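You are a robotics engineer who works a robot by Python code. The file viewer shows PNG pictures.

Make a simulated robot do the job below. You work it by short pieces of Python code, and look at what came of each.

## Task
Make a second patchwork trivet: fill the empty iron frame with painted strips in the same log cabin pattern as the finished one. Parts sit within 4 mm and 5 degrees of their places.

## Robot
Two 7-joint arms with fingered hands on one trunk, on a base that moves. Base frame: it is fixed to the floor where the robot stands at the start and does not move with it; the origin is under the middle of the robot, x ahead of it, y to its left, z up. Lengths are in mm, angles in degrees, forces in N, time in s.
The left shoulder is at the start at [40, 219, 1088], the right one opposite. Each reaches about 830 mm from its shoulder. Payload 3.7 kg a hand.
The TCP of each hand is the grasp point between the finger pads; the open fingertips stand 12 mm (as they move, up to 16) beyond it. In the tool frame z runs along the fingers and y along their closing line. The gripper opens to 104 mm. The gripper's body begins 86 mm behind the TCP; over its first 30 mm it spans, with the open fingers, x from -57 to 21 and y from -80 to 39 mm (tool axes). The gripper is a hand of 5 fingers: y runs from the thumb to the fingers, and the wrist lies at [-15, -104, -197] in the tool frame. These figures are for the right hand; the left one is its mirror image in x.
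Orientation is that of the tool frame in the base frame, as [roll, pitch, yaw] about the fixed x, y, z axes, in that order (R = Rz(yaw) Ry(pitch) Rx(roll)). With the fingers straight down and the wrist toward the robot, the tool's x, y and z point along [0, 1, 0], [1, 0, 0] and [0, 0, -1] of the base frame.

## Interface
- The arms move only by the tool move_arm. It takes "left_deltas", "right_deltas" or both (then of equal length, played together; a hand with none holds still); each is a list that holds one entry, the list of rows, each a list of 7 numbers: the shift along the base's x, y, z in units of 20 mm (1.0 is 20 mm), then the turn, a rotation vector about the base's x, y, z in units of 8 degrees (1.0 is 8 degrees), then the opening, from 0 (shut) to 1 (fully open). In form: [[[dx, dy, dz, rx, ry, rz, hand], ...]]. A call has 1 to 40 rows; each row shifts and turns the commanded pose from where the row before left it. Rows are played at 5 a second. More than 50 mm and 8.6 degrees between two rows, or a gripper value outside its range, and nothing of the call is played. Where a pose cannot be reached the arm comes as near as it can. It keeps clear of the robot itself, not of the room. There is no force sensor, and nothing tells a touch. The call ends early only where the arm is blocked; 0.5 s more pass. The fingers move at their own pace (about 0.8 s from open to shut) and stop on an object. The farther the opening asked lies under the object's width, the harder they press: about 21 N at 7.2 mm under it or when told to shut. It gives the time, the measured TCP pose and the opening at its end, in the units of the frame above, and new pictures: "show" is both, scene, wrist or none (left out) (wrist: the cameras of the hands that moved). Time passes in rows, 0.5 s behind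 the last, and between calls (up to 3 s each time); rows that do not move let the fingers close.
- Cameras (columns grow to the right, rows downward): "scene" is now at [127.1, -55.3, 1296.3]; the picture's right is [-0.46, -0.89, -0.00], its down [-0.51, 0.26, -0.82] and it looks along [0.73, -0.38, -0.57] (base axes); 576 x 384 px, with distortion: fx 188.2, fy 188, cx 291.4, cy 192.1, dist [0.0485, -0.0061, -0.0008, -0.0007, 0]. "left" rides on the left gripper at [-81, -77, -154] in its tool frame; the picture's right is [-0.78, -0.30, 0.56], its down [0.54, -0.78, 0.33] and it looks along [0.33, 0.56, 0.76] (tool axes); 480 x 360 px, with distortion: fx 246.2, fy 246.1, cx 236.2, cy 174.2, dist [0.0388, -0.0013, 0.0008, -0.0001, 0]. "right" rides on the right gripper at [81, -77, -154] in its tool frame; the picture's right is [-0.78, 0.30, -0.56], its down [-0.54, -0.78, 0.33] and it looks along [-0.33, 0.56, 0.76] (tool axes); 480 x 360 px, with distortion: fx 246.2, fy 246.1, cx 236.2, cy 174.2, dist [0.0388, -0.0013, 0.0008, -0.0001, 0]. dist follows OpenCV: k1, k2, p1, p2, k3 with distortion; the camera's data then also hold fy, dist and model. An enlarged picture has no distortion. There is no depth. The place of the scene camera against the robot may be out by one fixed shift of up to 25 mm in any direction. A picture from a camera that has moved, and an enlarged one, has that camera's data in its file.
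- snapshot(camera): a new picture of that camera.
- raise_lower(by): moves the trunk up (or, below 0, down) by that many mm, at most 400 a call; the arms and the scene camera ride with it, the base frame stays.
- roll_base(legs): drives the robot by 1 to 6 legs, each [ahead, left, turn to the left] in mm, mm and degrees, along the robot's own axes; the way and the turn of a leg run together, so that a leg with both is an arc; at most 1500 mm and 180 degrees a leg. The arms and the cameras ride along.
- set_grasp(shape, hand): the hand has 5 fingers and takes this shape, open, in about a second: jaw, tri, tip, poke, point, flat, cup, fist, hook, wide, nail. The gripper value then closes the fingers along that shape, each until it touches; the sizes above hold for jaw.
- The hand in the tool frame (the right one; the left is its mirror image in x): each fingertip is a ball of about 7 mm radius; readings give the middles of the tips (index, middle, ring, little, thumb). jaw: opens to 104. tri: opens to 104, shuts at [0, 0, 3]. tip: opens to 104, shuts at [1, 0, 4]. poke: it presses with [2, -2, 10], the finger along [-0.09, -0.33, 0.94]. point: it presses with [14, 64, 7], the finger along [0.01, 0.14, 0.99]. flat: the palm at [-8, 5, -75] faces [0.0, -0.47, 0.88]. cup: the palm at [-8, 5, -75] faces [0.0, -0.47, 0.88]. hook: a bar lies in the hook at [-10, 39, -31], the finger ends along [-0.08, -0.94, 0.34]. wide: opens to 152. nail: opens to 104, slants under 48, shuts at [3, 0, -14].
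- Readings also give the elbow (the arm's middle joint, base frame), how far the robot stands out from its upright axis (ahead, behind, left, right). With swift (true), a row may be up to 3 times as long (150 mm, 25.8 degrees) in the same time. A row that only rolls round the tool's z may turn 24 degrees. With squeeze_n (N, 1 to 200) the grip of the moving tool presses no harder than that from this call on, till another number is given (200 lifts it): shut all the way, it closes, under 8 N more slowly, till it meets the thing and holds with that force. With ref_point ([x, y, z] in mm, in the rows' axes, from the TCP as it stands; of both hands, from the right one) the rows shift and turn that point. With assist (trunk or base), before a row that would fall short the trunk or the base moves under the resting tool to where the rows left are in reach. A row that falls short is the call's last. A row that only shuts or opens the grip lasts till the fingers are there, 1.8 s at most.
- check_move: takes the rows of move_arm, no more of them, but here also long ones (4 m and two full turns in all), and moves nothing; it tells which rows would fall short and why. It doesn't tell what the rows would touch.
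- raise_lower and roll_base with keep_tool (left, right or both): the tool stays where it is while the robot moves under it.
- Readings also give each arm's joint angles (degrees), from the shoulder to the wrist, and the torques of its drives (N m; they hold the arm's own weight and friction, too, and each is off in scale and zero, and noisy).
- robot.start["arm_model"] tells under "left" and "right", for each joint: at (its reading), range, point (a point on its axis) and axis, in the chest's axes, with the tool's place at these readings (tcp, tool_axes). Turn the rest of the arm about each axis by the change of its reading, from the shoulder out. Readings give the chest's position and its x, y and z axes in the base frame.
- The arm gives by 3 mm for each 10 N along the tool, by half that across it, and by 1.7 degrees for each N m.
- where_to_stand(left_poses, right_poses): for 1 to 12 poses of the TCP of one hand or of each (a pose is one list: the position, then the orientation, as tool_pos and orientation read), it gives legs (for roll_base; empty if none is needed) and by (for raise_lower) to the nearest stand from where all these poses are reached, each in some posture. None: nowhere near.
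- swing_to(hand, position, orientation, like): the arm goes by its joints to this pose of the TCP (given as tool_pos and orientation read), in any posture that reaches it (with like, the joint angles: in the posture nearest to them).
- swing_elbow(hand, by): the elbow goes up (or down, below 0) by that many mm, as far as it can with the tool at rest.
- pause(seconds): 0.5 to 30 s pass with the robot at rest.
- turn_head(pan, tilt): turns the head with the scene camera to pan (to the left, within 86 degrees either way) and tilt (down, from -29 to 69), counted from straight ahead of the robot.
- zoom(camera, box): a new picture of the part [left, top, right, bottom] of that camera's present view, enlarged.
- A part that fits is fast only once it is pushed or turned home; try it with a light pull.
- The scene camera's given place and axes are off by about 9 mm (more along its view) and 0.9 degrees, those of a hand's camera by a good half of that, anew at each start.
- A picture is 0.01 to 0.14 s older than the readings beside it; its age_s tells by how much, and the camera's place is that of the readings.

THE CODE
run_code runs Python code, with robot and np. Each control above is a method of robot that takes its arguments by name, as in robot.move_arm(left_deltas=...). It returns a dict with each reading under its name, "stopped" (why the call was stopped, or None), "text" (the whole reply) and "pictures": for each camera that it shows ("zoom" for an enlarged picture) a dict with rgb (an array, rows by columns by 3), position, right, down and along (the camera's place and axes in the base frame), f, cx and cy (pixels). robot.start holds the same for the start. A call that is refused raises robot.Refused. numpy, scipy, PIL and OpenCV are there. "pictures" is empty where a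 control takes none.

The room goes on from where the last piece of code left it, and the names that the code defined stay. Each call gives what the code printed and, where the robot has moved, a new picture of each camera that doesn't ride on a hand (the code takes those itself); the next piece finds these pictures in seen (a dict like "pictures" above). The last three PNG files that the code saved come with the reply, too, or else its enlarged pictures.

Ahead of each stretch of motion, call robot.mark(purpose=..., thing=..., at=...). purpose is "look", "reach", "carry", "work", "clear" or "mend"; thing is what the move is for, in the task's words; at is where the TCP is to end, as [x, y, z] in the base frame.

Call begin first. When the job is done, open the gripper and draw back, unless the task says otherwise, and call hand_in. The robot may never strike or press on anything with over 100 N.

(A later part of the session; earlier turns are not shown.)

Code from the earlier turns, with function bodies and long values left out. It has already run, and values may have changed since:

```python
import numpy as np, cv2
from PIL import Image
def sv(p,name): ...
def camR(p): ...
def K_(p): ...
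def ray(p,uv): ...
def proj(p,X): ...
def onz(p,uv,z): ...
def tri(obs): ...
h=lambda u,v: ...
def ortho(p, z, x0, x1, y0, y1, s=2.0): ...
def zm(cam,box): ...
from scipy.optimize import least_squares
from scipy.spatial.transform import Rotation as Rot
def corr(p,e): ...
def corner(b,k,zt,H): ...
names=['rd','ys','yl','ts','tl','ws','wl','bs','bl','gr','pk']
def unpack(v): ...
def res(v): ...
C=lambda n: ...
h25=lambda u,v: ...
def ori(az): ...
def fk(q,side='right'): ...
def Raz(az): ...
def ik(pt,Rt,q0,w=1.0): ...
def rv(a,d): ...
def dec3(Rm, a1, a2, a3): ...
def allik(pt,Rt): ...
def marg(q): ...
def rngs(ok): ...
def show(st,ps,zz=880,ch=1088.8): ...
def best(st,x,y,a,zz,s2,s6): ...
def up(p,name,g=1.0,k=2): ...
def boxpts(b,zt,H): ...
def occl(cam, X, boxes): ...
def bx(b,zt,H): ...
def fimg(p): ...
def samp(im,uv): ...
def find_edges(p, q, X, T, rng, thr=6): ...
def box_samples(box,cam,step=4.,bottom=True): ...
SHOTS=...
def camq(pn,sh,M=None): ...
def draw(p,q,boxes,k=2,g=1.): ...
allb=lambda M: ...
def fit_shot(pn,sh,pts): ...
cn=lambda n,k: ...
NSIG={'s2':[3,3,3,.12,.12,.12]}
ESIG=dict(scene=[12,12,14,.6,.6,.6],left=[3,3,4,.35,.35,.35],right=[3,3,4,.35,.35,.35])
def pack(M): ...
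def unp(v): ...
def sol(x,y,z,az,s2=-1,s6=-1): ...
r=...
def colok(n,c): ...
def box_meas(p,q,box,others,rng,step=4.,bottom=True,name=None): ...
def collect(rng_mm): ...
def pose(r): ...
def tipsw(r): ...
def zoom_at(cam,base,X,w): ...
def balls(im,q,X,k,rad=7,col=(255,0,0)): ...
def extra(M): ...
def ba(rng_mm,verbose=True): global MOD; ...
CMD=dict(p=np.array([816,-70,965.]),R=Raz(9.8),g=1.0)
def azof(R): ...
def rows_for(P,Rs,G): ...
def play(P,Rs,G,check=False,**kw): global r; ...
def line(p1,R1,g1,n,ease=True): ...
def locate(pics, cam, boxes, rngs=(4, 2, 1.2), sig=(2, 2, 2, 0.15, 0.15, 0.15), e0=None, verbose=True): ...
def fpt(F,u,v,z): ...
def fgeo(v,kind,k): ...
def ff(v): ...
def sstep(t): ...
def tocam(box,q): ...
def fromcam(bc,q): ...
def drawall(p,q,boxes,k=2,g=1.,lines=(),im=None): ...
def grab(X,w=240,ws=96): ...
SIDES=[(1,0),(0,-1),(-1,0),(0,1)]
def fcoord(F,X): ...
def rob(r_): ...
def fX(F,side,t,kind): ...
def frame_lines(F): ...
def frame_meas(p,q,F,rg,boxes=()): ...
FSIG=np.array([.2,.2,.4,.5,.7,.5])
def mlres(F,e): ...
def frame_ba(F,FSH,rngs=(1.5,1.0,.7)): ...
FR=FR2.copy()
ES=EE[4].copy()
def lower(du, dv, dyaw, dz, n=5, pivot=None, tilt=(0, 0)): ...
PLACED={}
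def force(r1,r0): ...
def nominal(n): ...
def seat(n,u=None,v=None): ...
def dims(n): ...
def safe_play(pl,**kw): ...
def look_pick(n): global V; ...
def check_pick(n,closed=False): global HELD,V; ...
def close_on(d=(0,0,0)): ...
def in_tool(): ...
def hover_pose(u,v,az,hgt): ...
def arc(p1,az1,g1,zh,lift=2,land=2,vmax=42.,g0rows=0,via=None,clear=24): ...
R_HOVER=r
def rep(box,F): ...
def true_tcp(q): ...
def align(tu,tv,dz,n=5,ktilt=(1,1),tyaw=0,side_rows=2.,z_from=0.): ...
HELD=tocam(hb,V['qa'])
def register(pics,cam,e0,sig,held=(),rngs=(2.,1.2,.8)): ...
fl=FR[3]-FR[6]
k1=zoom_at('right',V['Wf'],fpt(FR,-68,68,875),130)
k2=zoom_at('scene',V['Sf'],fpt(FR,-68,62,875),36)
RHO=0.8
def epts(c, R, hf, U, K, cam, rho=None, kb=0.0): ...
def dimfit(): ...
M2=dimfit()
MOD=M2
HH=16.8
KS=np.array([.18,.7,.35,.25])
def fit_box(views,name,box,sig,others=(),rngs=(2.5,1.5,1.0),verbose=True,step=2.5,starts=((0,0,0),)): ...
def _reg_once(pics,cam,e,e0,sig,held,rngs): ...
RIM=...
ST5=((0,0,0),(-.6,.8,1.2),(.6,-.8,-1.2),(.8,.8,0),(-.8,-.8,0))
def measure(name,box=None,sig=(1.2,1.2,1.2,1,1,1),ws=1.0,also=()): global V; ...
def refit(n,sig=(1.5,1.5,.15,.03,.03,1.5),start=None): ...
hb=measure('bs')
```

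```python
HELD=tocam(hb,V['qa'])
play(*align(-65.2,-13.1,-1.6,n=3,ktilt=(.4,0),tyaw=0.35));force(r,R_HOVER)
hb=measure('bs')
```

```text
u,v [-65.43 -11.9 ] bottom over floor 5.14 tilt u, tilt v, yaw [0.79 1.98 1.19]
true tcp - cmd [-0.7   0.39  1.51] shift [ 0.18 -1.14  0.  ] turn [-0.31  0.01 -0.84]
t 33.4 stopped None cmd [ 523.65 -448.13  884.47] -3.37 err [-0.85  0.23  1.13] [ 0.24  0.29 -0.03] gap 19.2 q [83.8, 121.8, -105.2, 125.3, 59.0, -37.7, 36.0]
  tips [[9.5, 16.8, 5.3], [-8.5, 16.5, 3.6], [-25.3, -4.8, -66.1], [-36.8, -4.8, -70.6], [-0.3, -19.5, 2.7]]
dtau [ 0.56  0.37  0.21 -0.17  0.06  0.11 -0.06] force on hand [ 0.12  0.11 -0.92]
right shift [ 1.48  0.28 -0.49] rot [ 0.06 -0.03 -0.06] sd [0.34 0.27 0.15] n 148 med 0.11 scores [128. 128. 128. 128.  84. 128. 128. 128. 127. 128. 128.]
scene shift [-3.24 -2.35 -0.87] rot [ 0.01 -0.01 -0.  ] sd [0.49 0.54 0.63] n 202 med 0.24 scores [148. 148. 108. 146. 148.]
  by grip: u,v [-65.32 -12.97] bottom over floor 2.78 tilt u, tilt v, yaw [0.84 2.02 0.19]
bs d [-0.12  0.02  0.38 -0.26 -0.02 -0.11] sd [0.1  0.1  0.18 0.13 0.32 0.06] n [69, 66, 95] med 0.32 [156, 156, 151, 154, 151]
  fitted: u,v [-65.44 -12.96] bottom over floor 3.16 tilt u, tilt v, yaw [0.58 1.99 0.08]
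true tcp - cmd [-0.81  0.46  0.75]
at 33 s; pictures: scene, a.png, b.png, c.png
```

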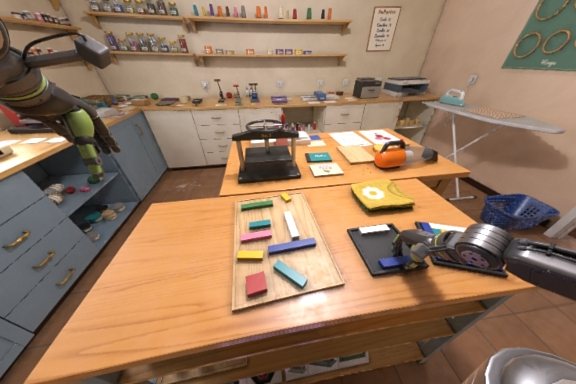

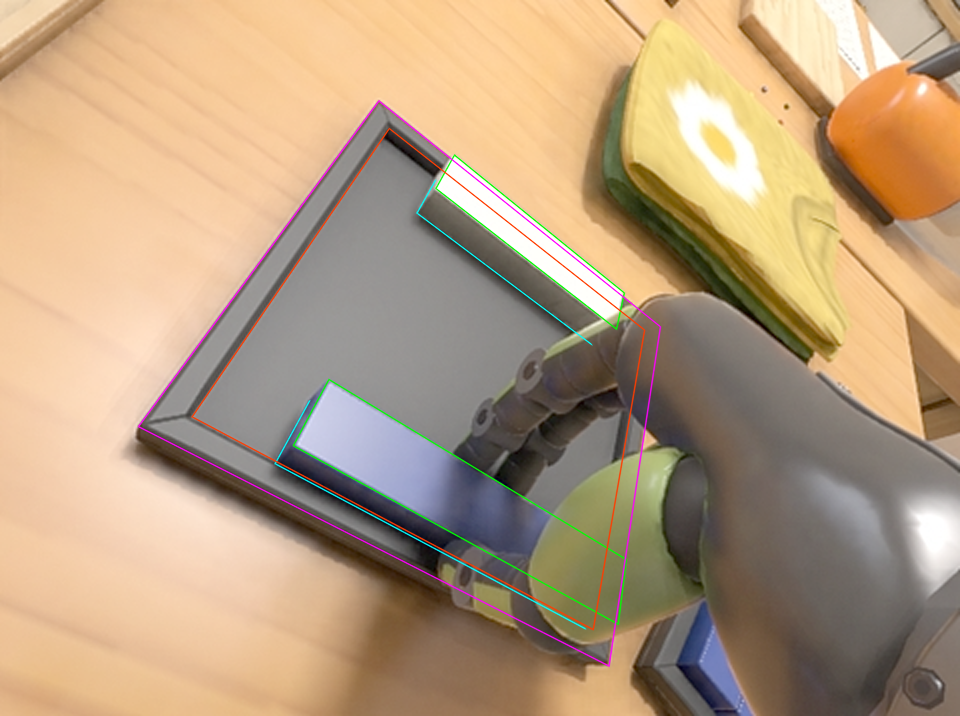

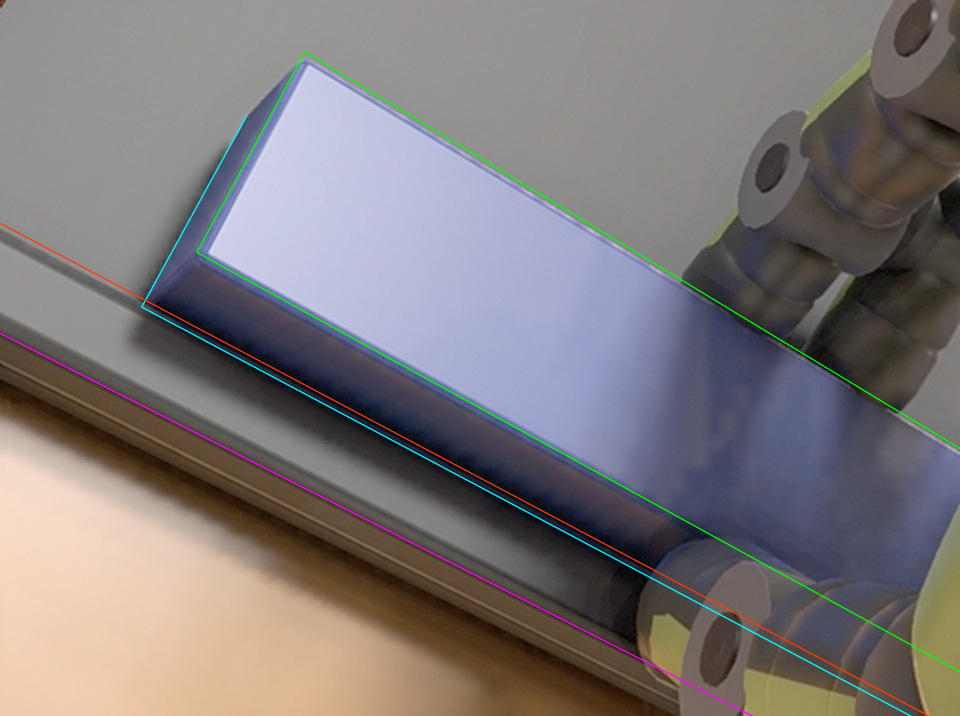

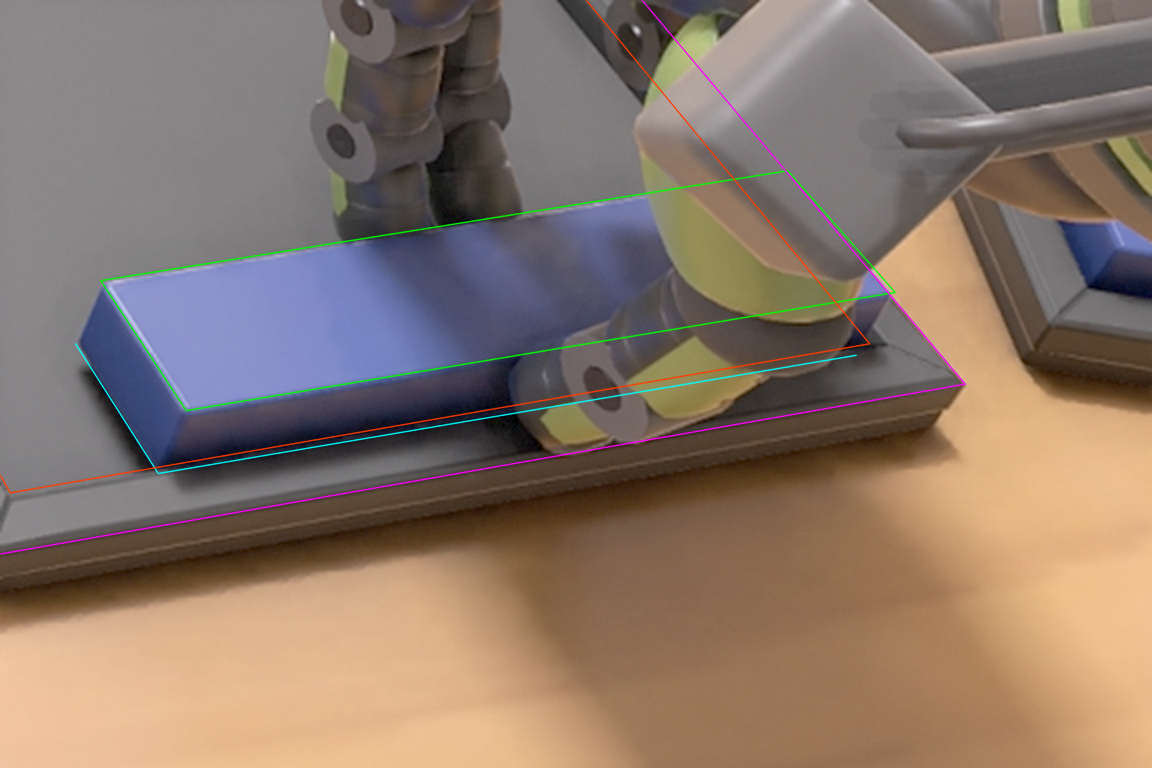

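```python
def release(g=0.33): return play([CMD['p']],[CMD['R']],[g])
release()
hb=measure('bs',box=seat('bs',-65.3,-13),sig=(1.5,1.5,.5,.3,.3,1.5));refit('bs',start=hb);refit('ws')
print('press base',onz(camq('S5','s3'),[h(283,100),h(945,45)],859), 'tray far rim',onz(camq('S5','s3'),[h(700,212),h(830,200)],870))
```

```text
t 34.7 stopped None cmd [ 523.65 -448.13  884.47] -3.37 err [-0.75  0.33  1.43] [ 0.24  0.29 -0.03] gap 34.4 q [83.8, 121.9, -105.2, 125.3, 59.0, -37.7, 36.0]
  tips [[9.4, 24.5, 4.2], [-9.0, 23.9, 4.5], [-25.3, -7.5, -57.7], [-37.4, -6.6, -62.8], [-0.5, -25.9, 2.9]]
right shift [ 1.61  0.16 -0.31] rot [ 0.05 -0.05 -0.05] sd [0.41 0.31 0.17] n 148 med 0.14 scores [124. 124. 127. 124.  76. 126. 124. 124. 119. 124. 127.]
scene shift [-3.22 -2.44 -0.98] rot [ 0.   -0.02  0.  ] sd [0.49 0.53 0.63] n 203 med 0.23 scores [150. 150. 107. 150. 150.]
bs d [ 0.28  0.07 -0.28  0.09  0.4   0.31] sd [0.17 0.09 0.29 0.23 0.23 0.14] n [77, 74, 98] med 0.34 [162, 164, 162, 164, 162]
  fitted: u,v [-65.03 -12.92] bottom over floor -0.28 tilt u, tilt v, yaw [0.08 0.41 0.31]
true tcp - cmd [-0.62  0.48  1.14]
bs d [ 0.02  0.01 -0.03 -0.    0.    0.18] sd [0.08 0.08 0.13 0.03 0.03 0.06] n [0, 1, 0, 0, 70, 1, 0, 99] med 0.44 [104]
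u,v [-65.01 -12.91] bottom over floor -0.03 tilt u, tilt v, yaw [-0.    0.    0.18]
ws d [ 0.   -0.    0.07 -0.02 -0.01 -0.31] sd [0.08 0.07 0.08 0.03 0.03 0.06] n [0, 0, 0, 82, 34, 0, 0, 162] med 0.44 [179]
u,v [65.07 -1.34] bottom over floor 0.07 tilt u, tilt v, yaw [-0.02 -0.02 -0.31]
press base [[1083.62   35.44  859.  ]
 [1065.73 -279.29  859.  ]] tray far rim [[ 940.64 -140.17  870.  ]
 [ 937.51 -195.66  870.  ]]
at 35 s; pictures: scene, a.png, b.png, c.png
```

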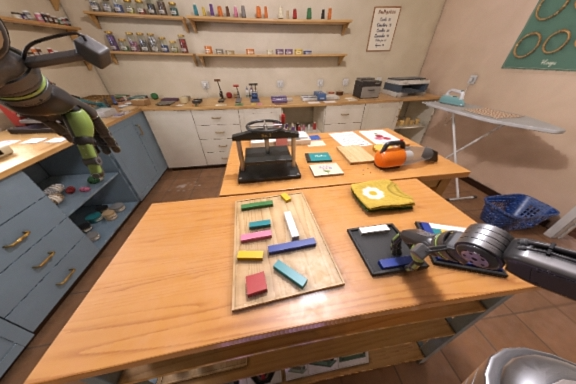

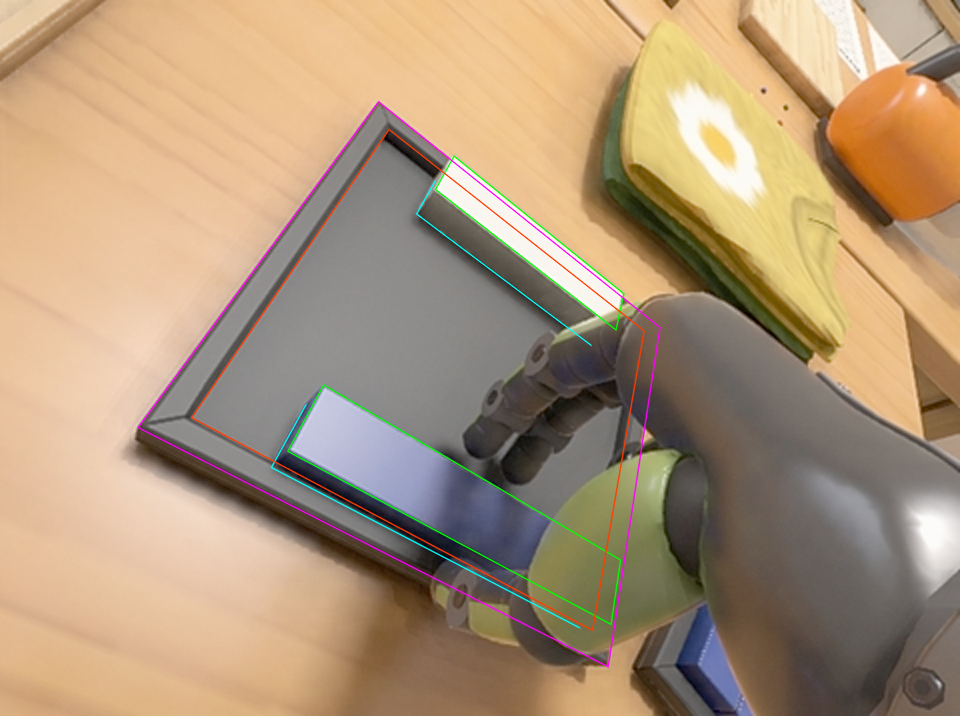

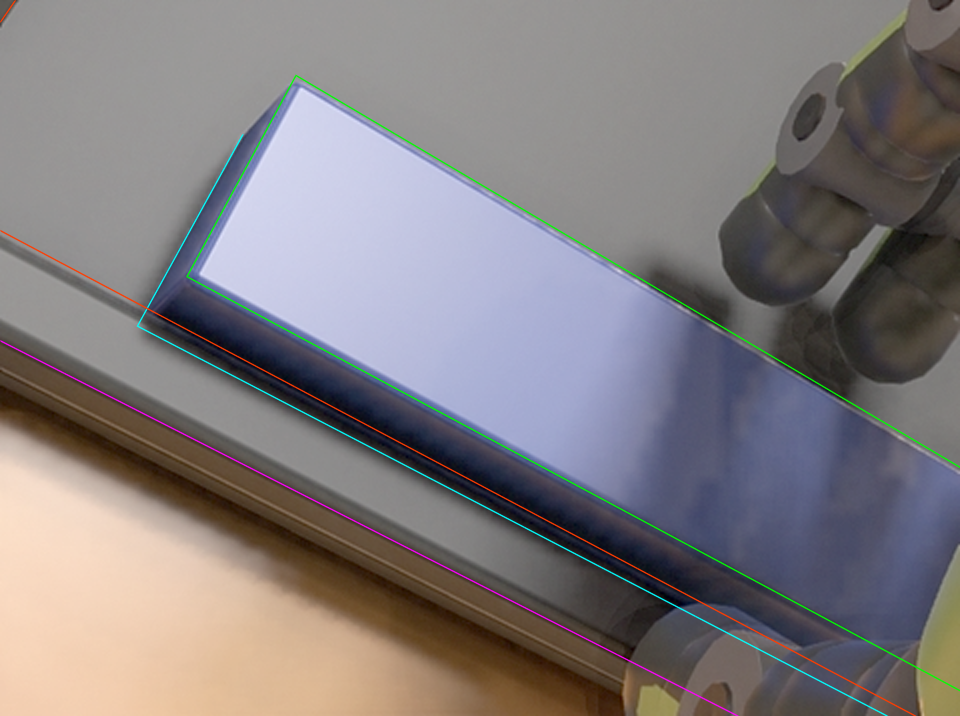

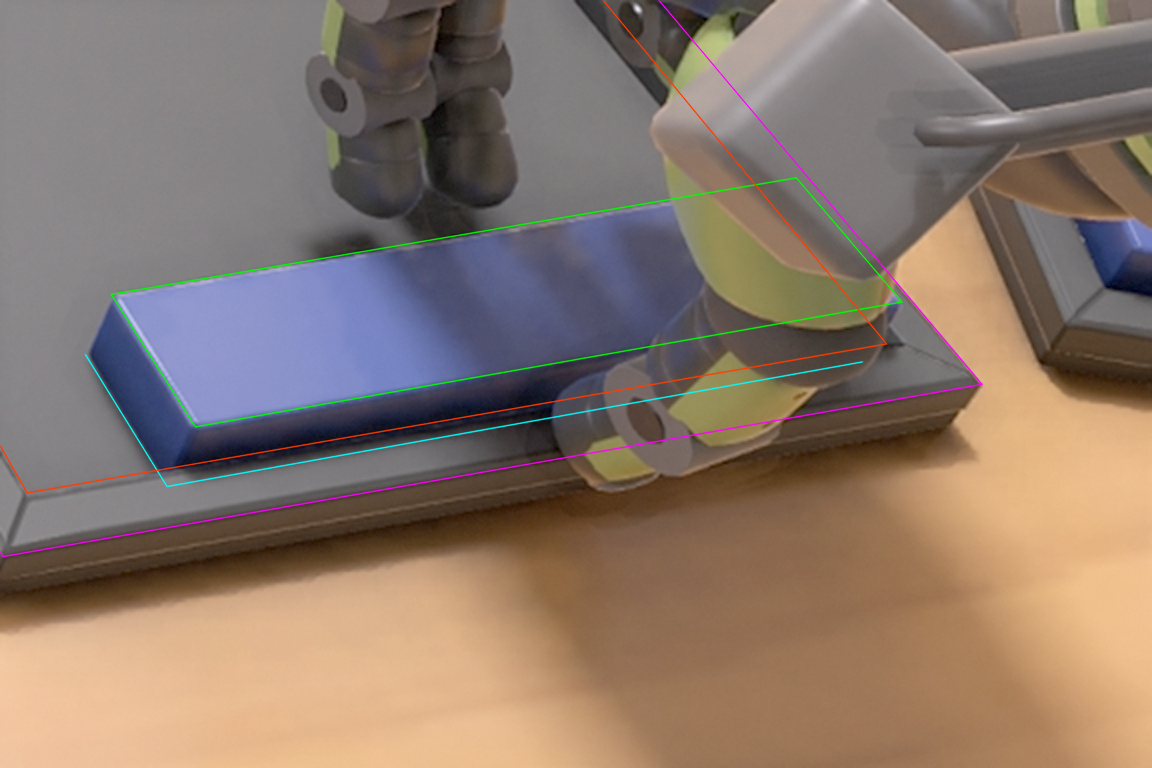

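```python
TRAY={n:bx(MOD['B'][n],MOD['zt'],MOD['H']) for n in names if n not in PLACED}
b=MOD['B']['ys']
robot.mark(purpose="reach",thing="short yellow strip",at=[b[0],b[1],885.5])
safe_play(arc([b[0],b[1],915],b[2],0.6,935,land=0,clear=0,g0rows=2))
r=robot.set_grasp(shape='tip',hand='right');print(r['right_fingertips'],r['right_finger_gap'],r['right_tool_pos']);CMD['g']=1.0
def locate(pics,cam,boxes,rngs=(3,1.5,1.0),sig=(2,2,2,.15,.15,.15),e0=None,verbose=True):
    e0=np.zeros(6) if e0 is None else e0.copy();e=e0.copy()
    for rg in rngs:
        D=[]
        for p in pics:
            q=corr(p,MOD['E'][cam]+e)
            for n,bb in boxes.items():
                if (bb[0]-q['position'])@q['along']<80: continue
                d=np.linalg.norm(bb[0]-q['position'])
                U,K,uv,nn=box_meas(p,q,bb,[boxes[o] for o in boxes if o!=n],max(2,rg*q['f']/d),4.,name=n)
                if len(U)>3: D.append((p,epts(*bb,U,K,q['position']),K,uv,nn))
        def f(e):
            r_=np.concatenate([((proj(corr(p,MOD['E'][cam]+e),X)-uv)*nn).sum(1)/np.array([.6,2.,1.5,.8])[K] for p,X,K,uv,nn in D])
            return np.r_[rob(r_),(e-e0)/sig]
        s=least_squares(f,e);e=s.x
    Rc=camR(pics[0])
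    if verbose: print(cam,'shift',Rc.T@e[:3],'rot',Rc.T@e[3:],'n',len(s.fun),'med',np.median(np.abs(s.fun)).round(2))
    return e
check_pick('ys')
```

```text
t 39.0 stopped None cmd [ 901.28 -168.87  915.  ] 19.57 err [0.52 0.87 0.9 ] [ 0.19  0.07 -0.17] gap 61.8 q [83.0, 32.9, -85.6, 39.3, 84.7, -48.9, 2.0]
  tips [[9.1, 37.9, 4.4], [-9.1, 38.5, 4.7], [-25.1, -6.8, -54.7], [-35.8, -7.9, -61.3], [0.0, -38.8, 2.8]]
[[0.9, 56.9, 3.2], [-9.1, -4.1, -43.0], [-25.1, -6.8, -54.7], [-35.8, -7.9, -61.3], [-0.7, -58.8, 2.4]] 97.4 [902.0, -168.1, 916.2]
right shift [-0.33  0.39  0.47] rot [-0.   -0.09  0.14] n 281 med 0.25
scene shift [-3.1  -1.69 -0.73] rot [-0.04 -0.    0.03] n 373 med 0.16
true tcp [ 902.05 -167.77  915.59] vs cmd [0.78 1.1  0.59] piece in tool [-0.78 -1.1  32.99]
at 42 s; pictures: scene, a.png, b.png, c.png
```

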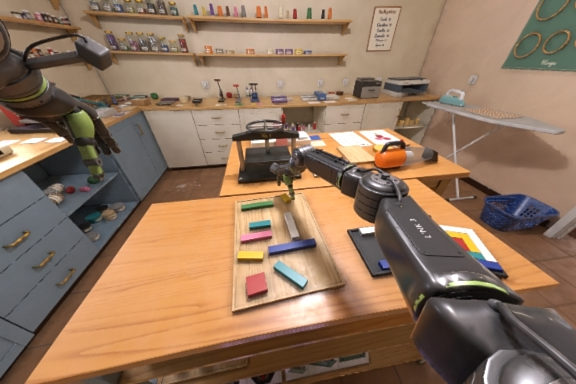

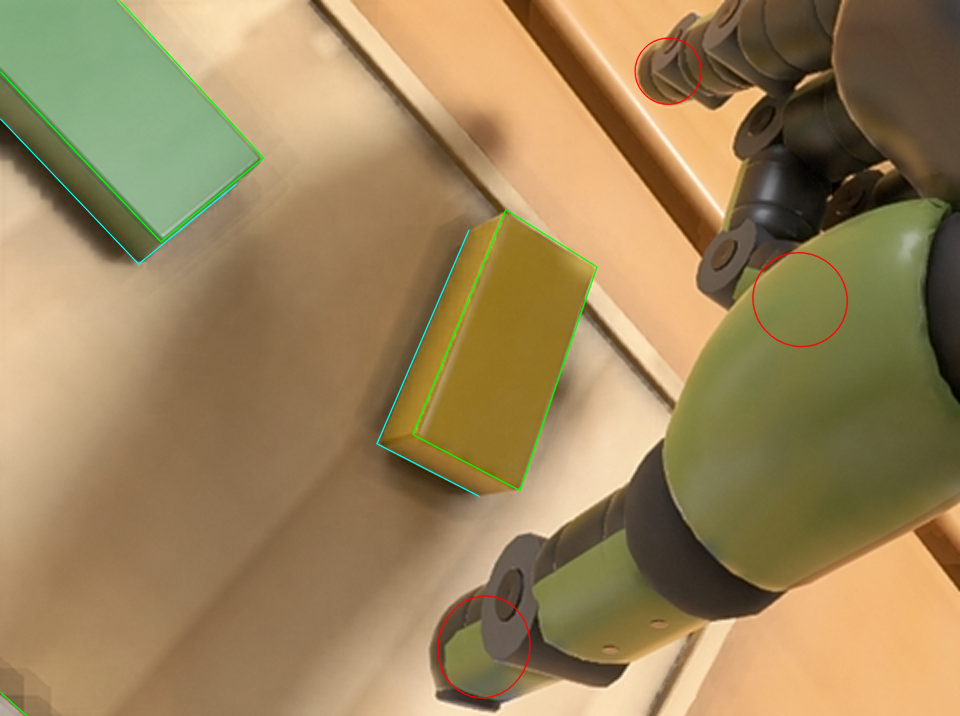

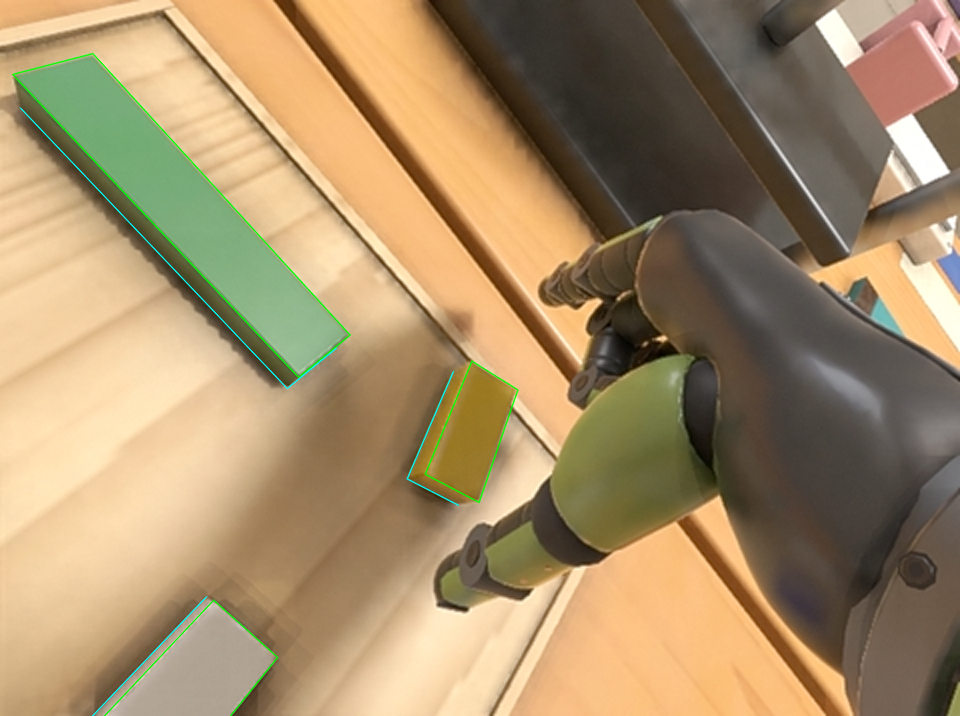

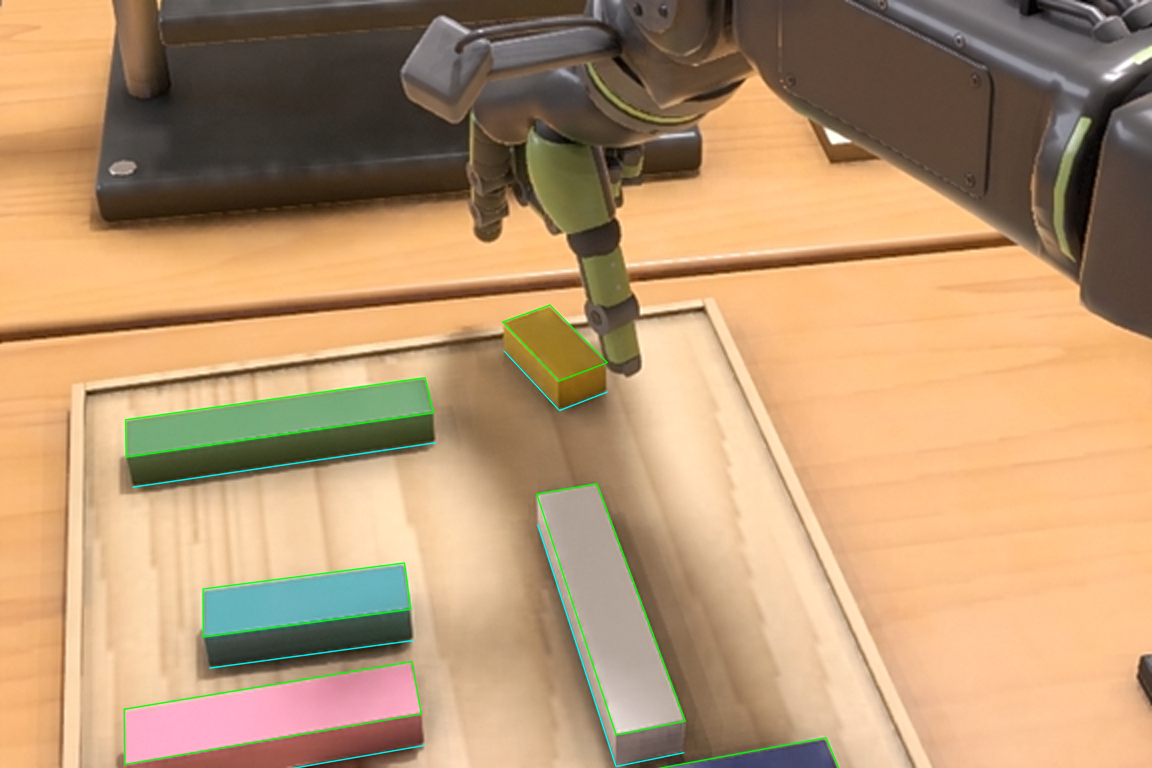

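```python
play(*line(CMD['p']+[-0.8,-1.1,-30.3],CMD['R'],0.6,6));check_pick('ys')
```

```text
t 45.5 stopped None cmd [ 900.48 -169.97  884.7 ] 19.57 err [ 0.82 -1.43  1.  ] [ 0.13 -0.06 -0.17] gap 61.7 q [79.7, 32.4, -84.7, 37.8, 84.4, -45.9, 0.9]
  tips [[0.0, 37.2, 3.9], [-9.9, -3.3, -47.4], [-25.1, -6.8, -54.7], [-36.2, -8.8, -61.4], [0.2, -39.0, 3.1]]
right shift [-1.67  0.45  0.54] rot [-0.05 -0.04  0.12] n 230 med 0.2
scene shift [-2.89 -1.85 -0.5 ] rot [-0.02  0.02  0.02] n 363 med 0.13
true tcp [ 900.42 -169.99  884.99] vs cmd [-0.05 -0.02  0.29] piece in tool [0.77 1.18 2.4 ]
at 45 s; pictures: scene, a.png, b.png, c.png
```

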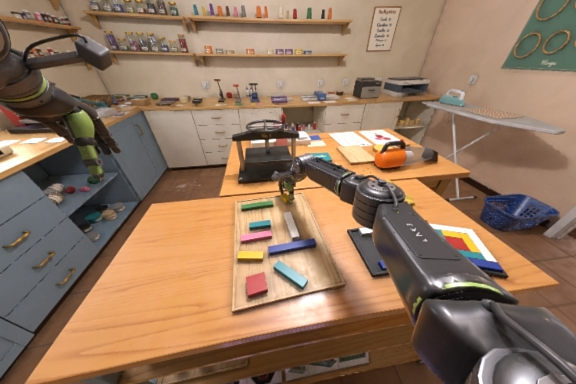

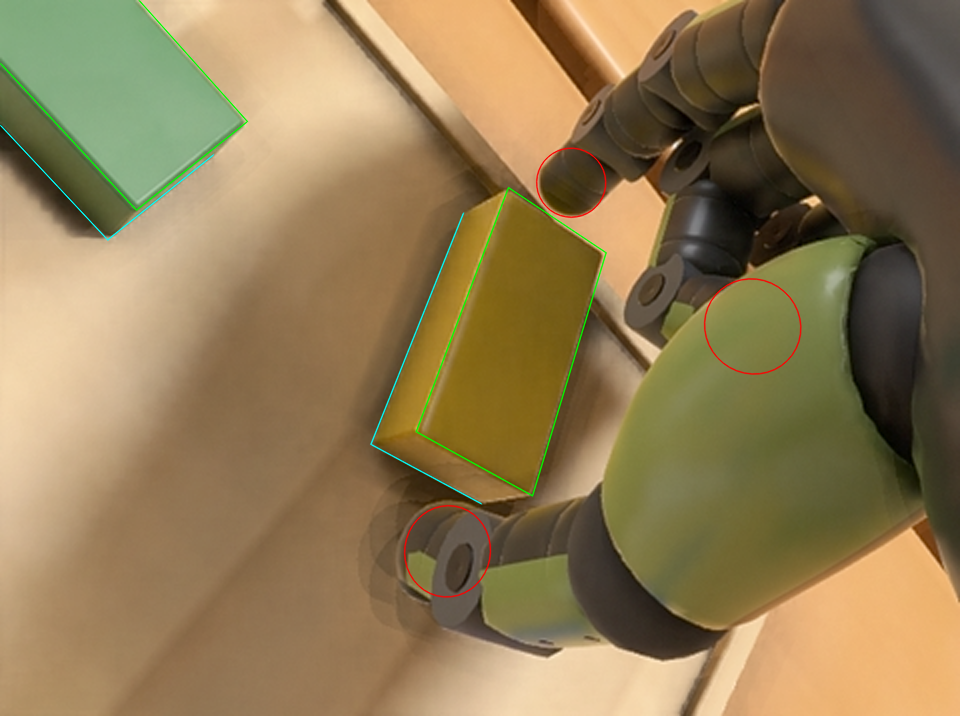

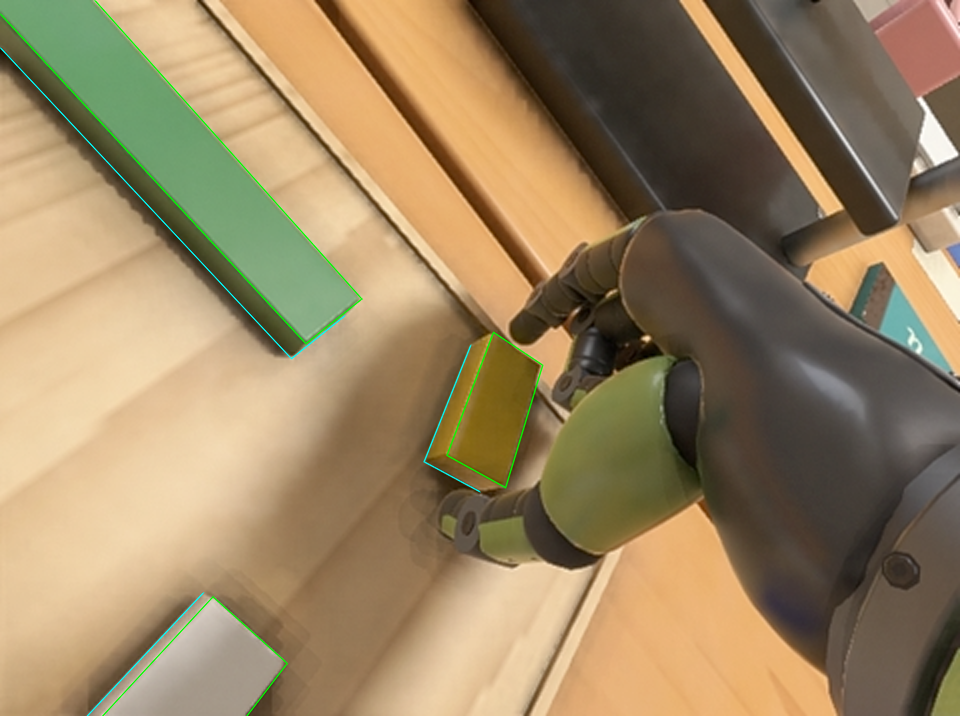

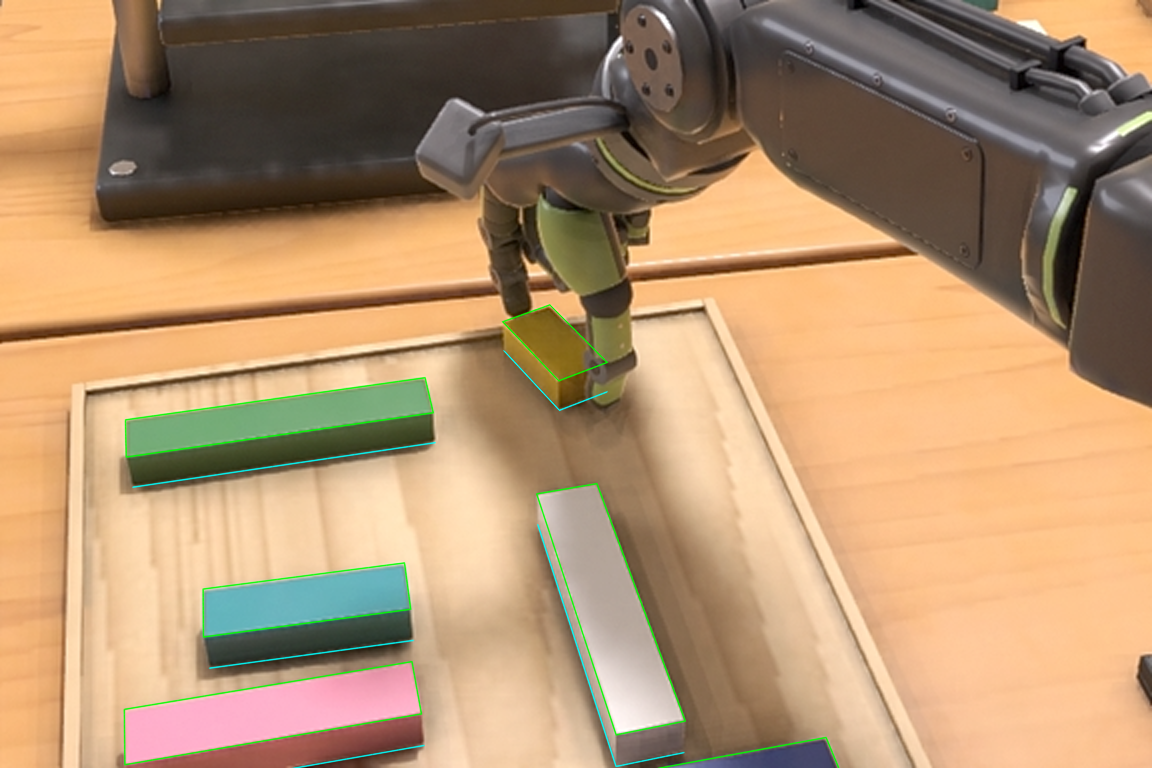

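```python
close_on([0.5,0.9,-1.0]);check_pick('ys',True)
```

```text
t 47.0 stopped None cmd [ 900.98 -169.07  883.7 ] 19.57 err [-0.98  0.27  1.2 ] [ 0.22 -0.03 -0.17] gap 46.9 q [79.7, 32.1, -84.7, 37.6, 84.4, -45.9, 0.9]
  tips [[-0.4, 29.3, 3.3], [-9.0, -3.8, -49.6], [-25.3, -7.0, -56.7], [-36.2, -8.0, -62.9], [-0.7, -33.1, 3.1]]
right shift [ 0.03 -0.59  0.62] rot [ 0.02 -0.01  0.02] n 115 med 0.17
scene shift [-2.89 -1.89 -0.45] rot [-0.01  0.02  0.02] n 319 med 0.12
ys d [-1.   -0.2   0.47  0.52  0.29  0.35] sd [0.17 0.07 0.19 0.37 0.3  0.22] n [87, 73] med 0.36 [107]
true tcp [ 900.97 -169.19  883.89] vs cmd [-0.01 -0.11  0.19] piece in tool [ 0.34 -0.62  0.83]
at 47 s; pictures: scene, a.png, b.png, c.png
```

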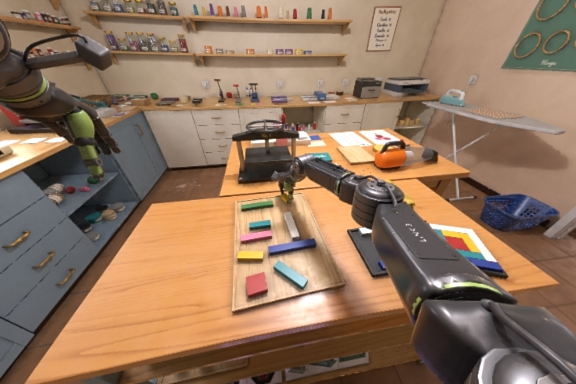

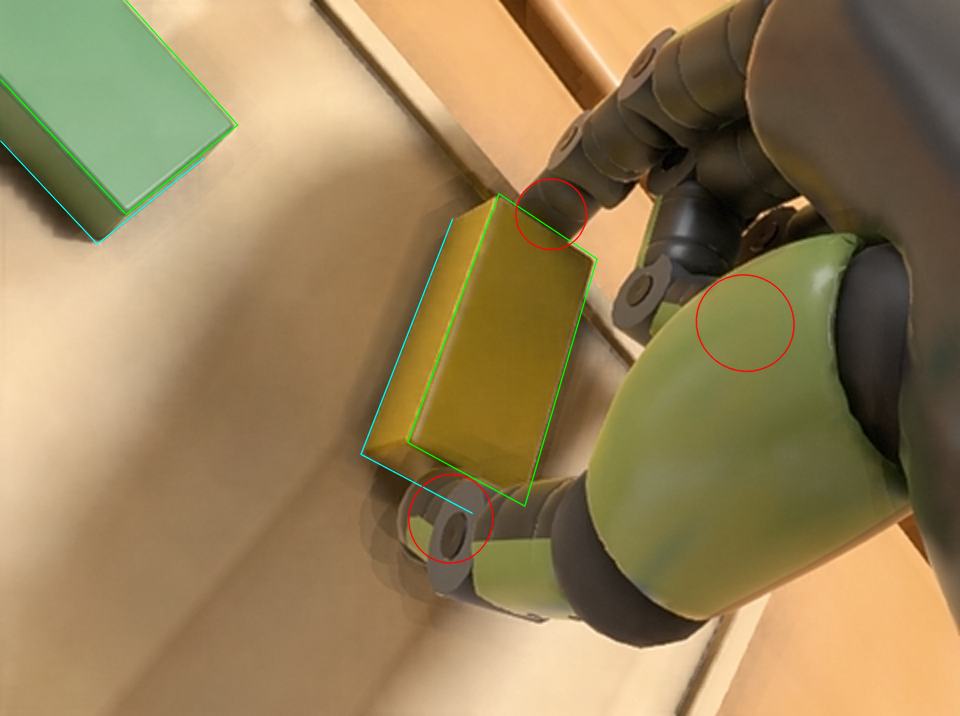

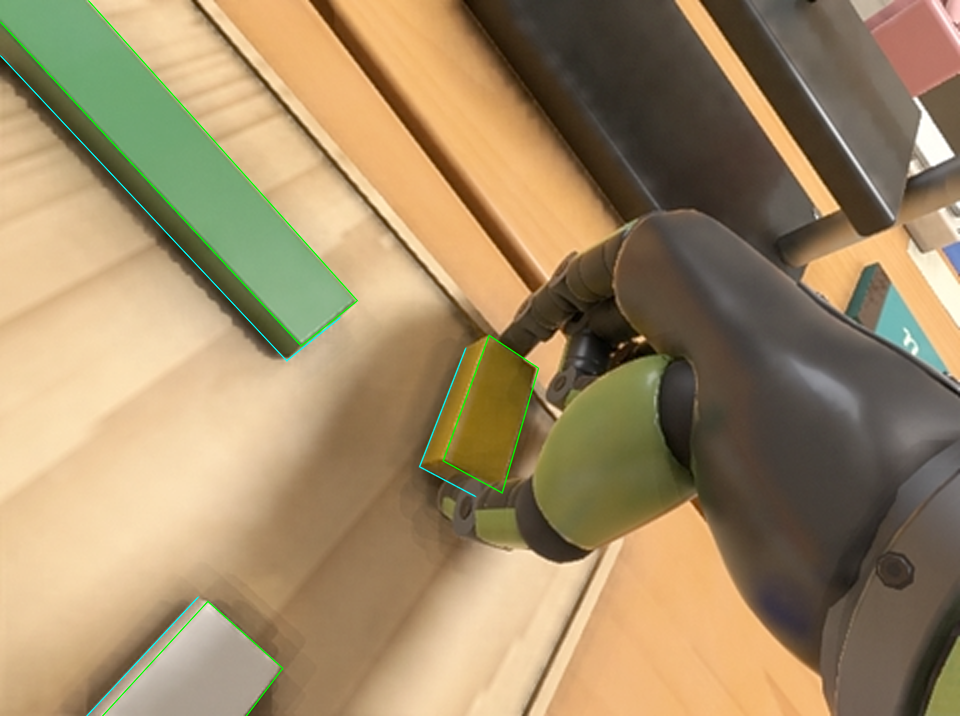

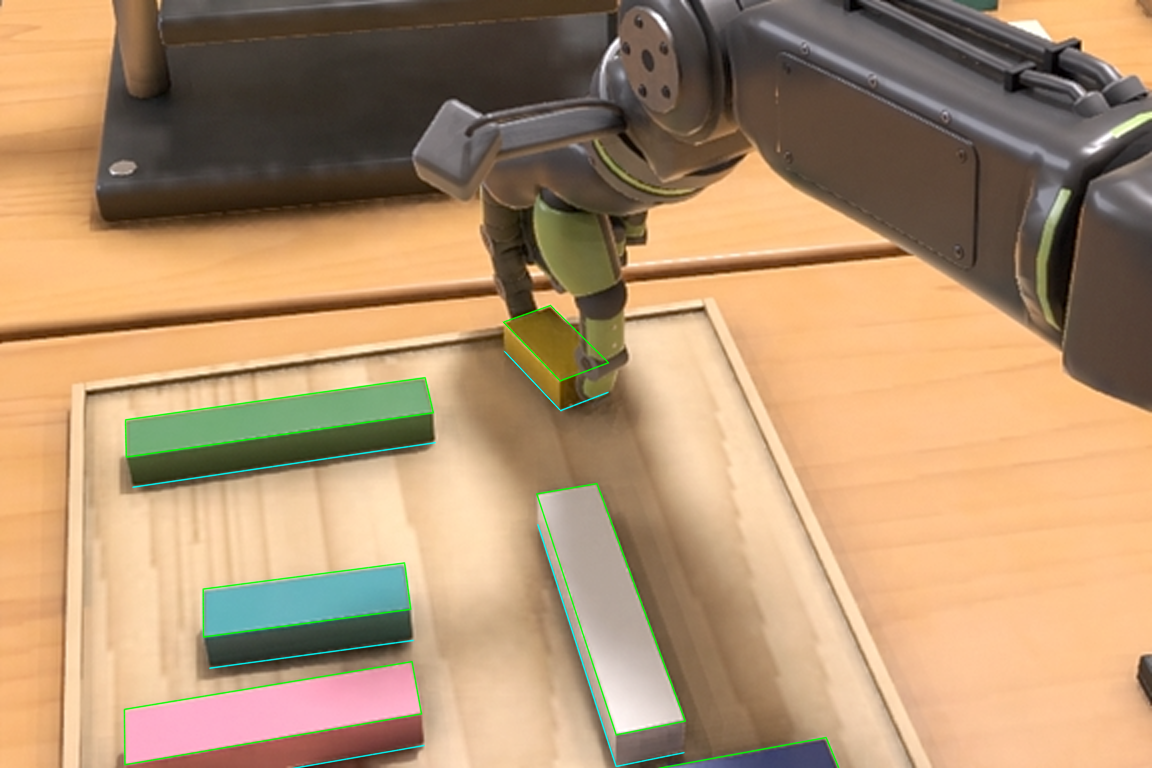

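```python
p,a=hover_pose(35.5,0,90,8);print(p,a)
robot.mark(purpose="carry",thing="short yellow strip",at=[float(p[0])+3.5,float(p[1]),881])
safe_play(arc(p,a,0.0,935,land=2,clear=18));R_HOVER=r
hb=measure('ys',sig=(1.2,1.2,1.2,2,2,1.5))
```

```text
[ 624.59 -437.44  888.74] 87.59505868111174
t 51.1 stopped None cmd [ 624.59 -437.44  888.74] 87.6 err [ 0.51  0.94 -0.44] [0.  0.1 0. ] gap 46.2 q [60.4, 83.7, -72.7, 67.8, 129.3, -79.8, -97.1]
  tips [[-0.4, 29.3, 3.3], [-8.0, -2.7, -57.9], [-25.3, -4.5, -64.8], [-36.4, -6.6, -69.9], [-0.4, -32.1, 2.9]]
right shift [-0.66 -1.05 -0.22] rot [ 0.05  0.14 -0.12] sd [0.22 0.12 0.04] n 292 med 0.24 scores [193.  86. 193. 118. 193. 129. 166. 154. 104. 193. 193.]
scene shift [-3.48 -2.33 -1.2 ] rot [ 0.04 -0.01 -0.01] sd [0.44 0.53 0.35] n 259 med 0.15 scores [210. 210. 126. 210. 210.]
  by grip: u,v [35.78 -1.51] bottom over floor 6.97 tilt u, tilt v, yaw [-0.03  0.41  0.19]
ys d [ 0.02  0.49 -0.72 -0.09 -1.79 -0.26] sd [0.05 0.05 0.07 0.27 0.37 0.18] n [88, 91, 67] med 0.37 [156, 156, 157, 156, 157]
  fitted: u,v [35.78 -1.02] bottom over floor 6.25 tilt u, tilt v, yaw [-0.06 -1.38 -0.08]
true tcp - cmd [ 0.19 -1.53 -1.03]
at 51 s; pictures: scene, a.png, b.png, c.png
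```

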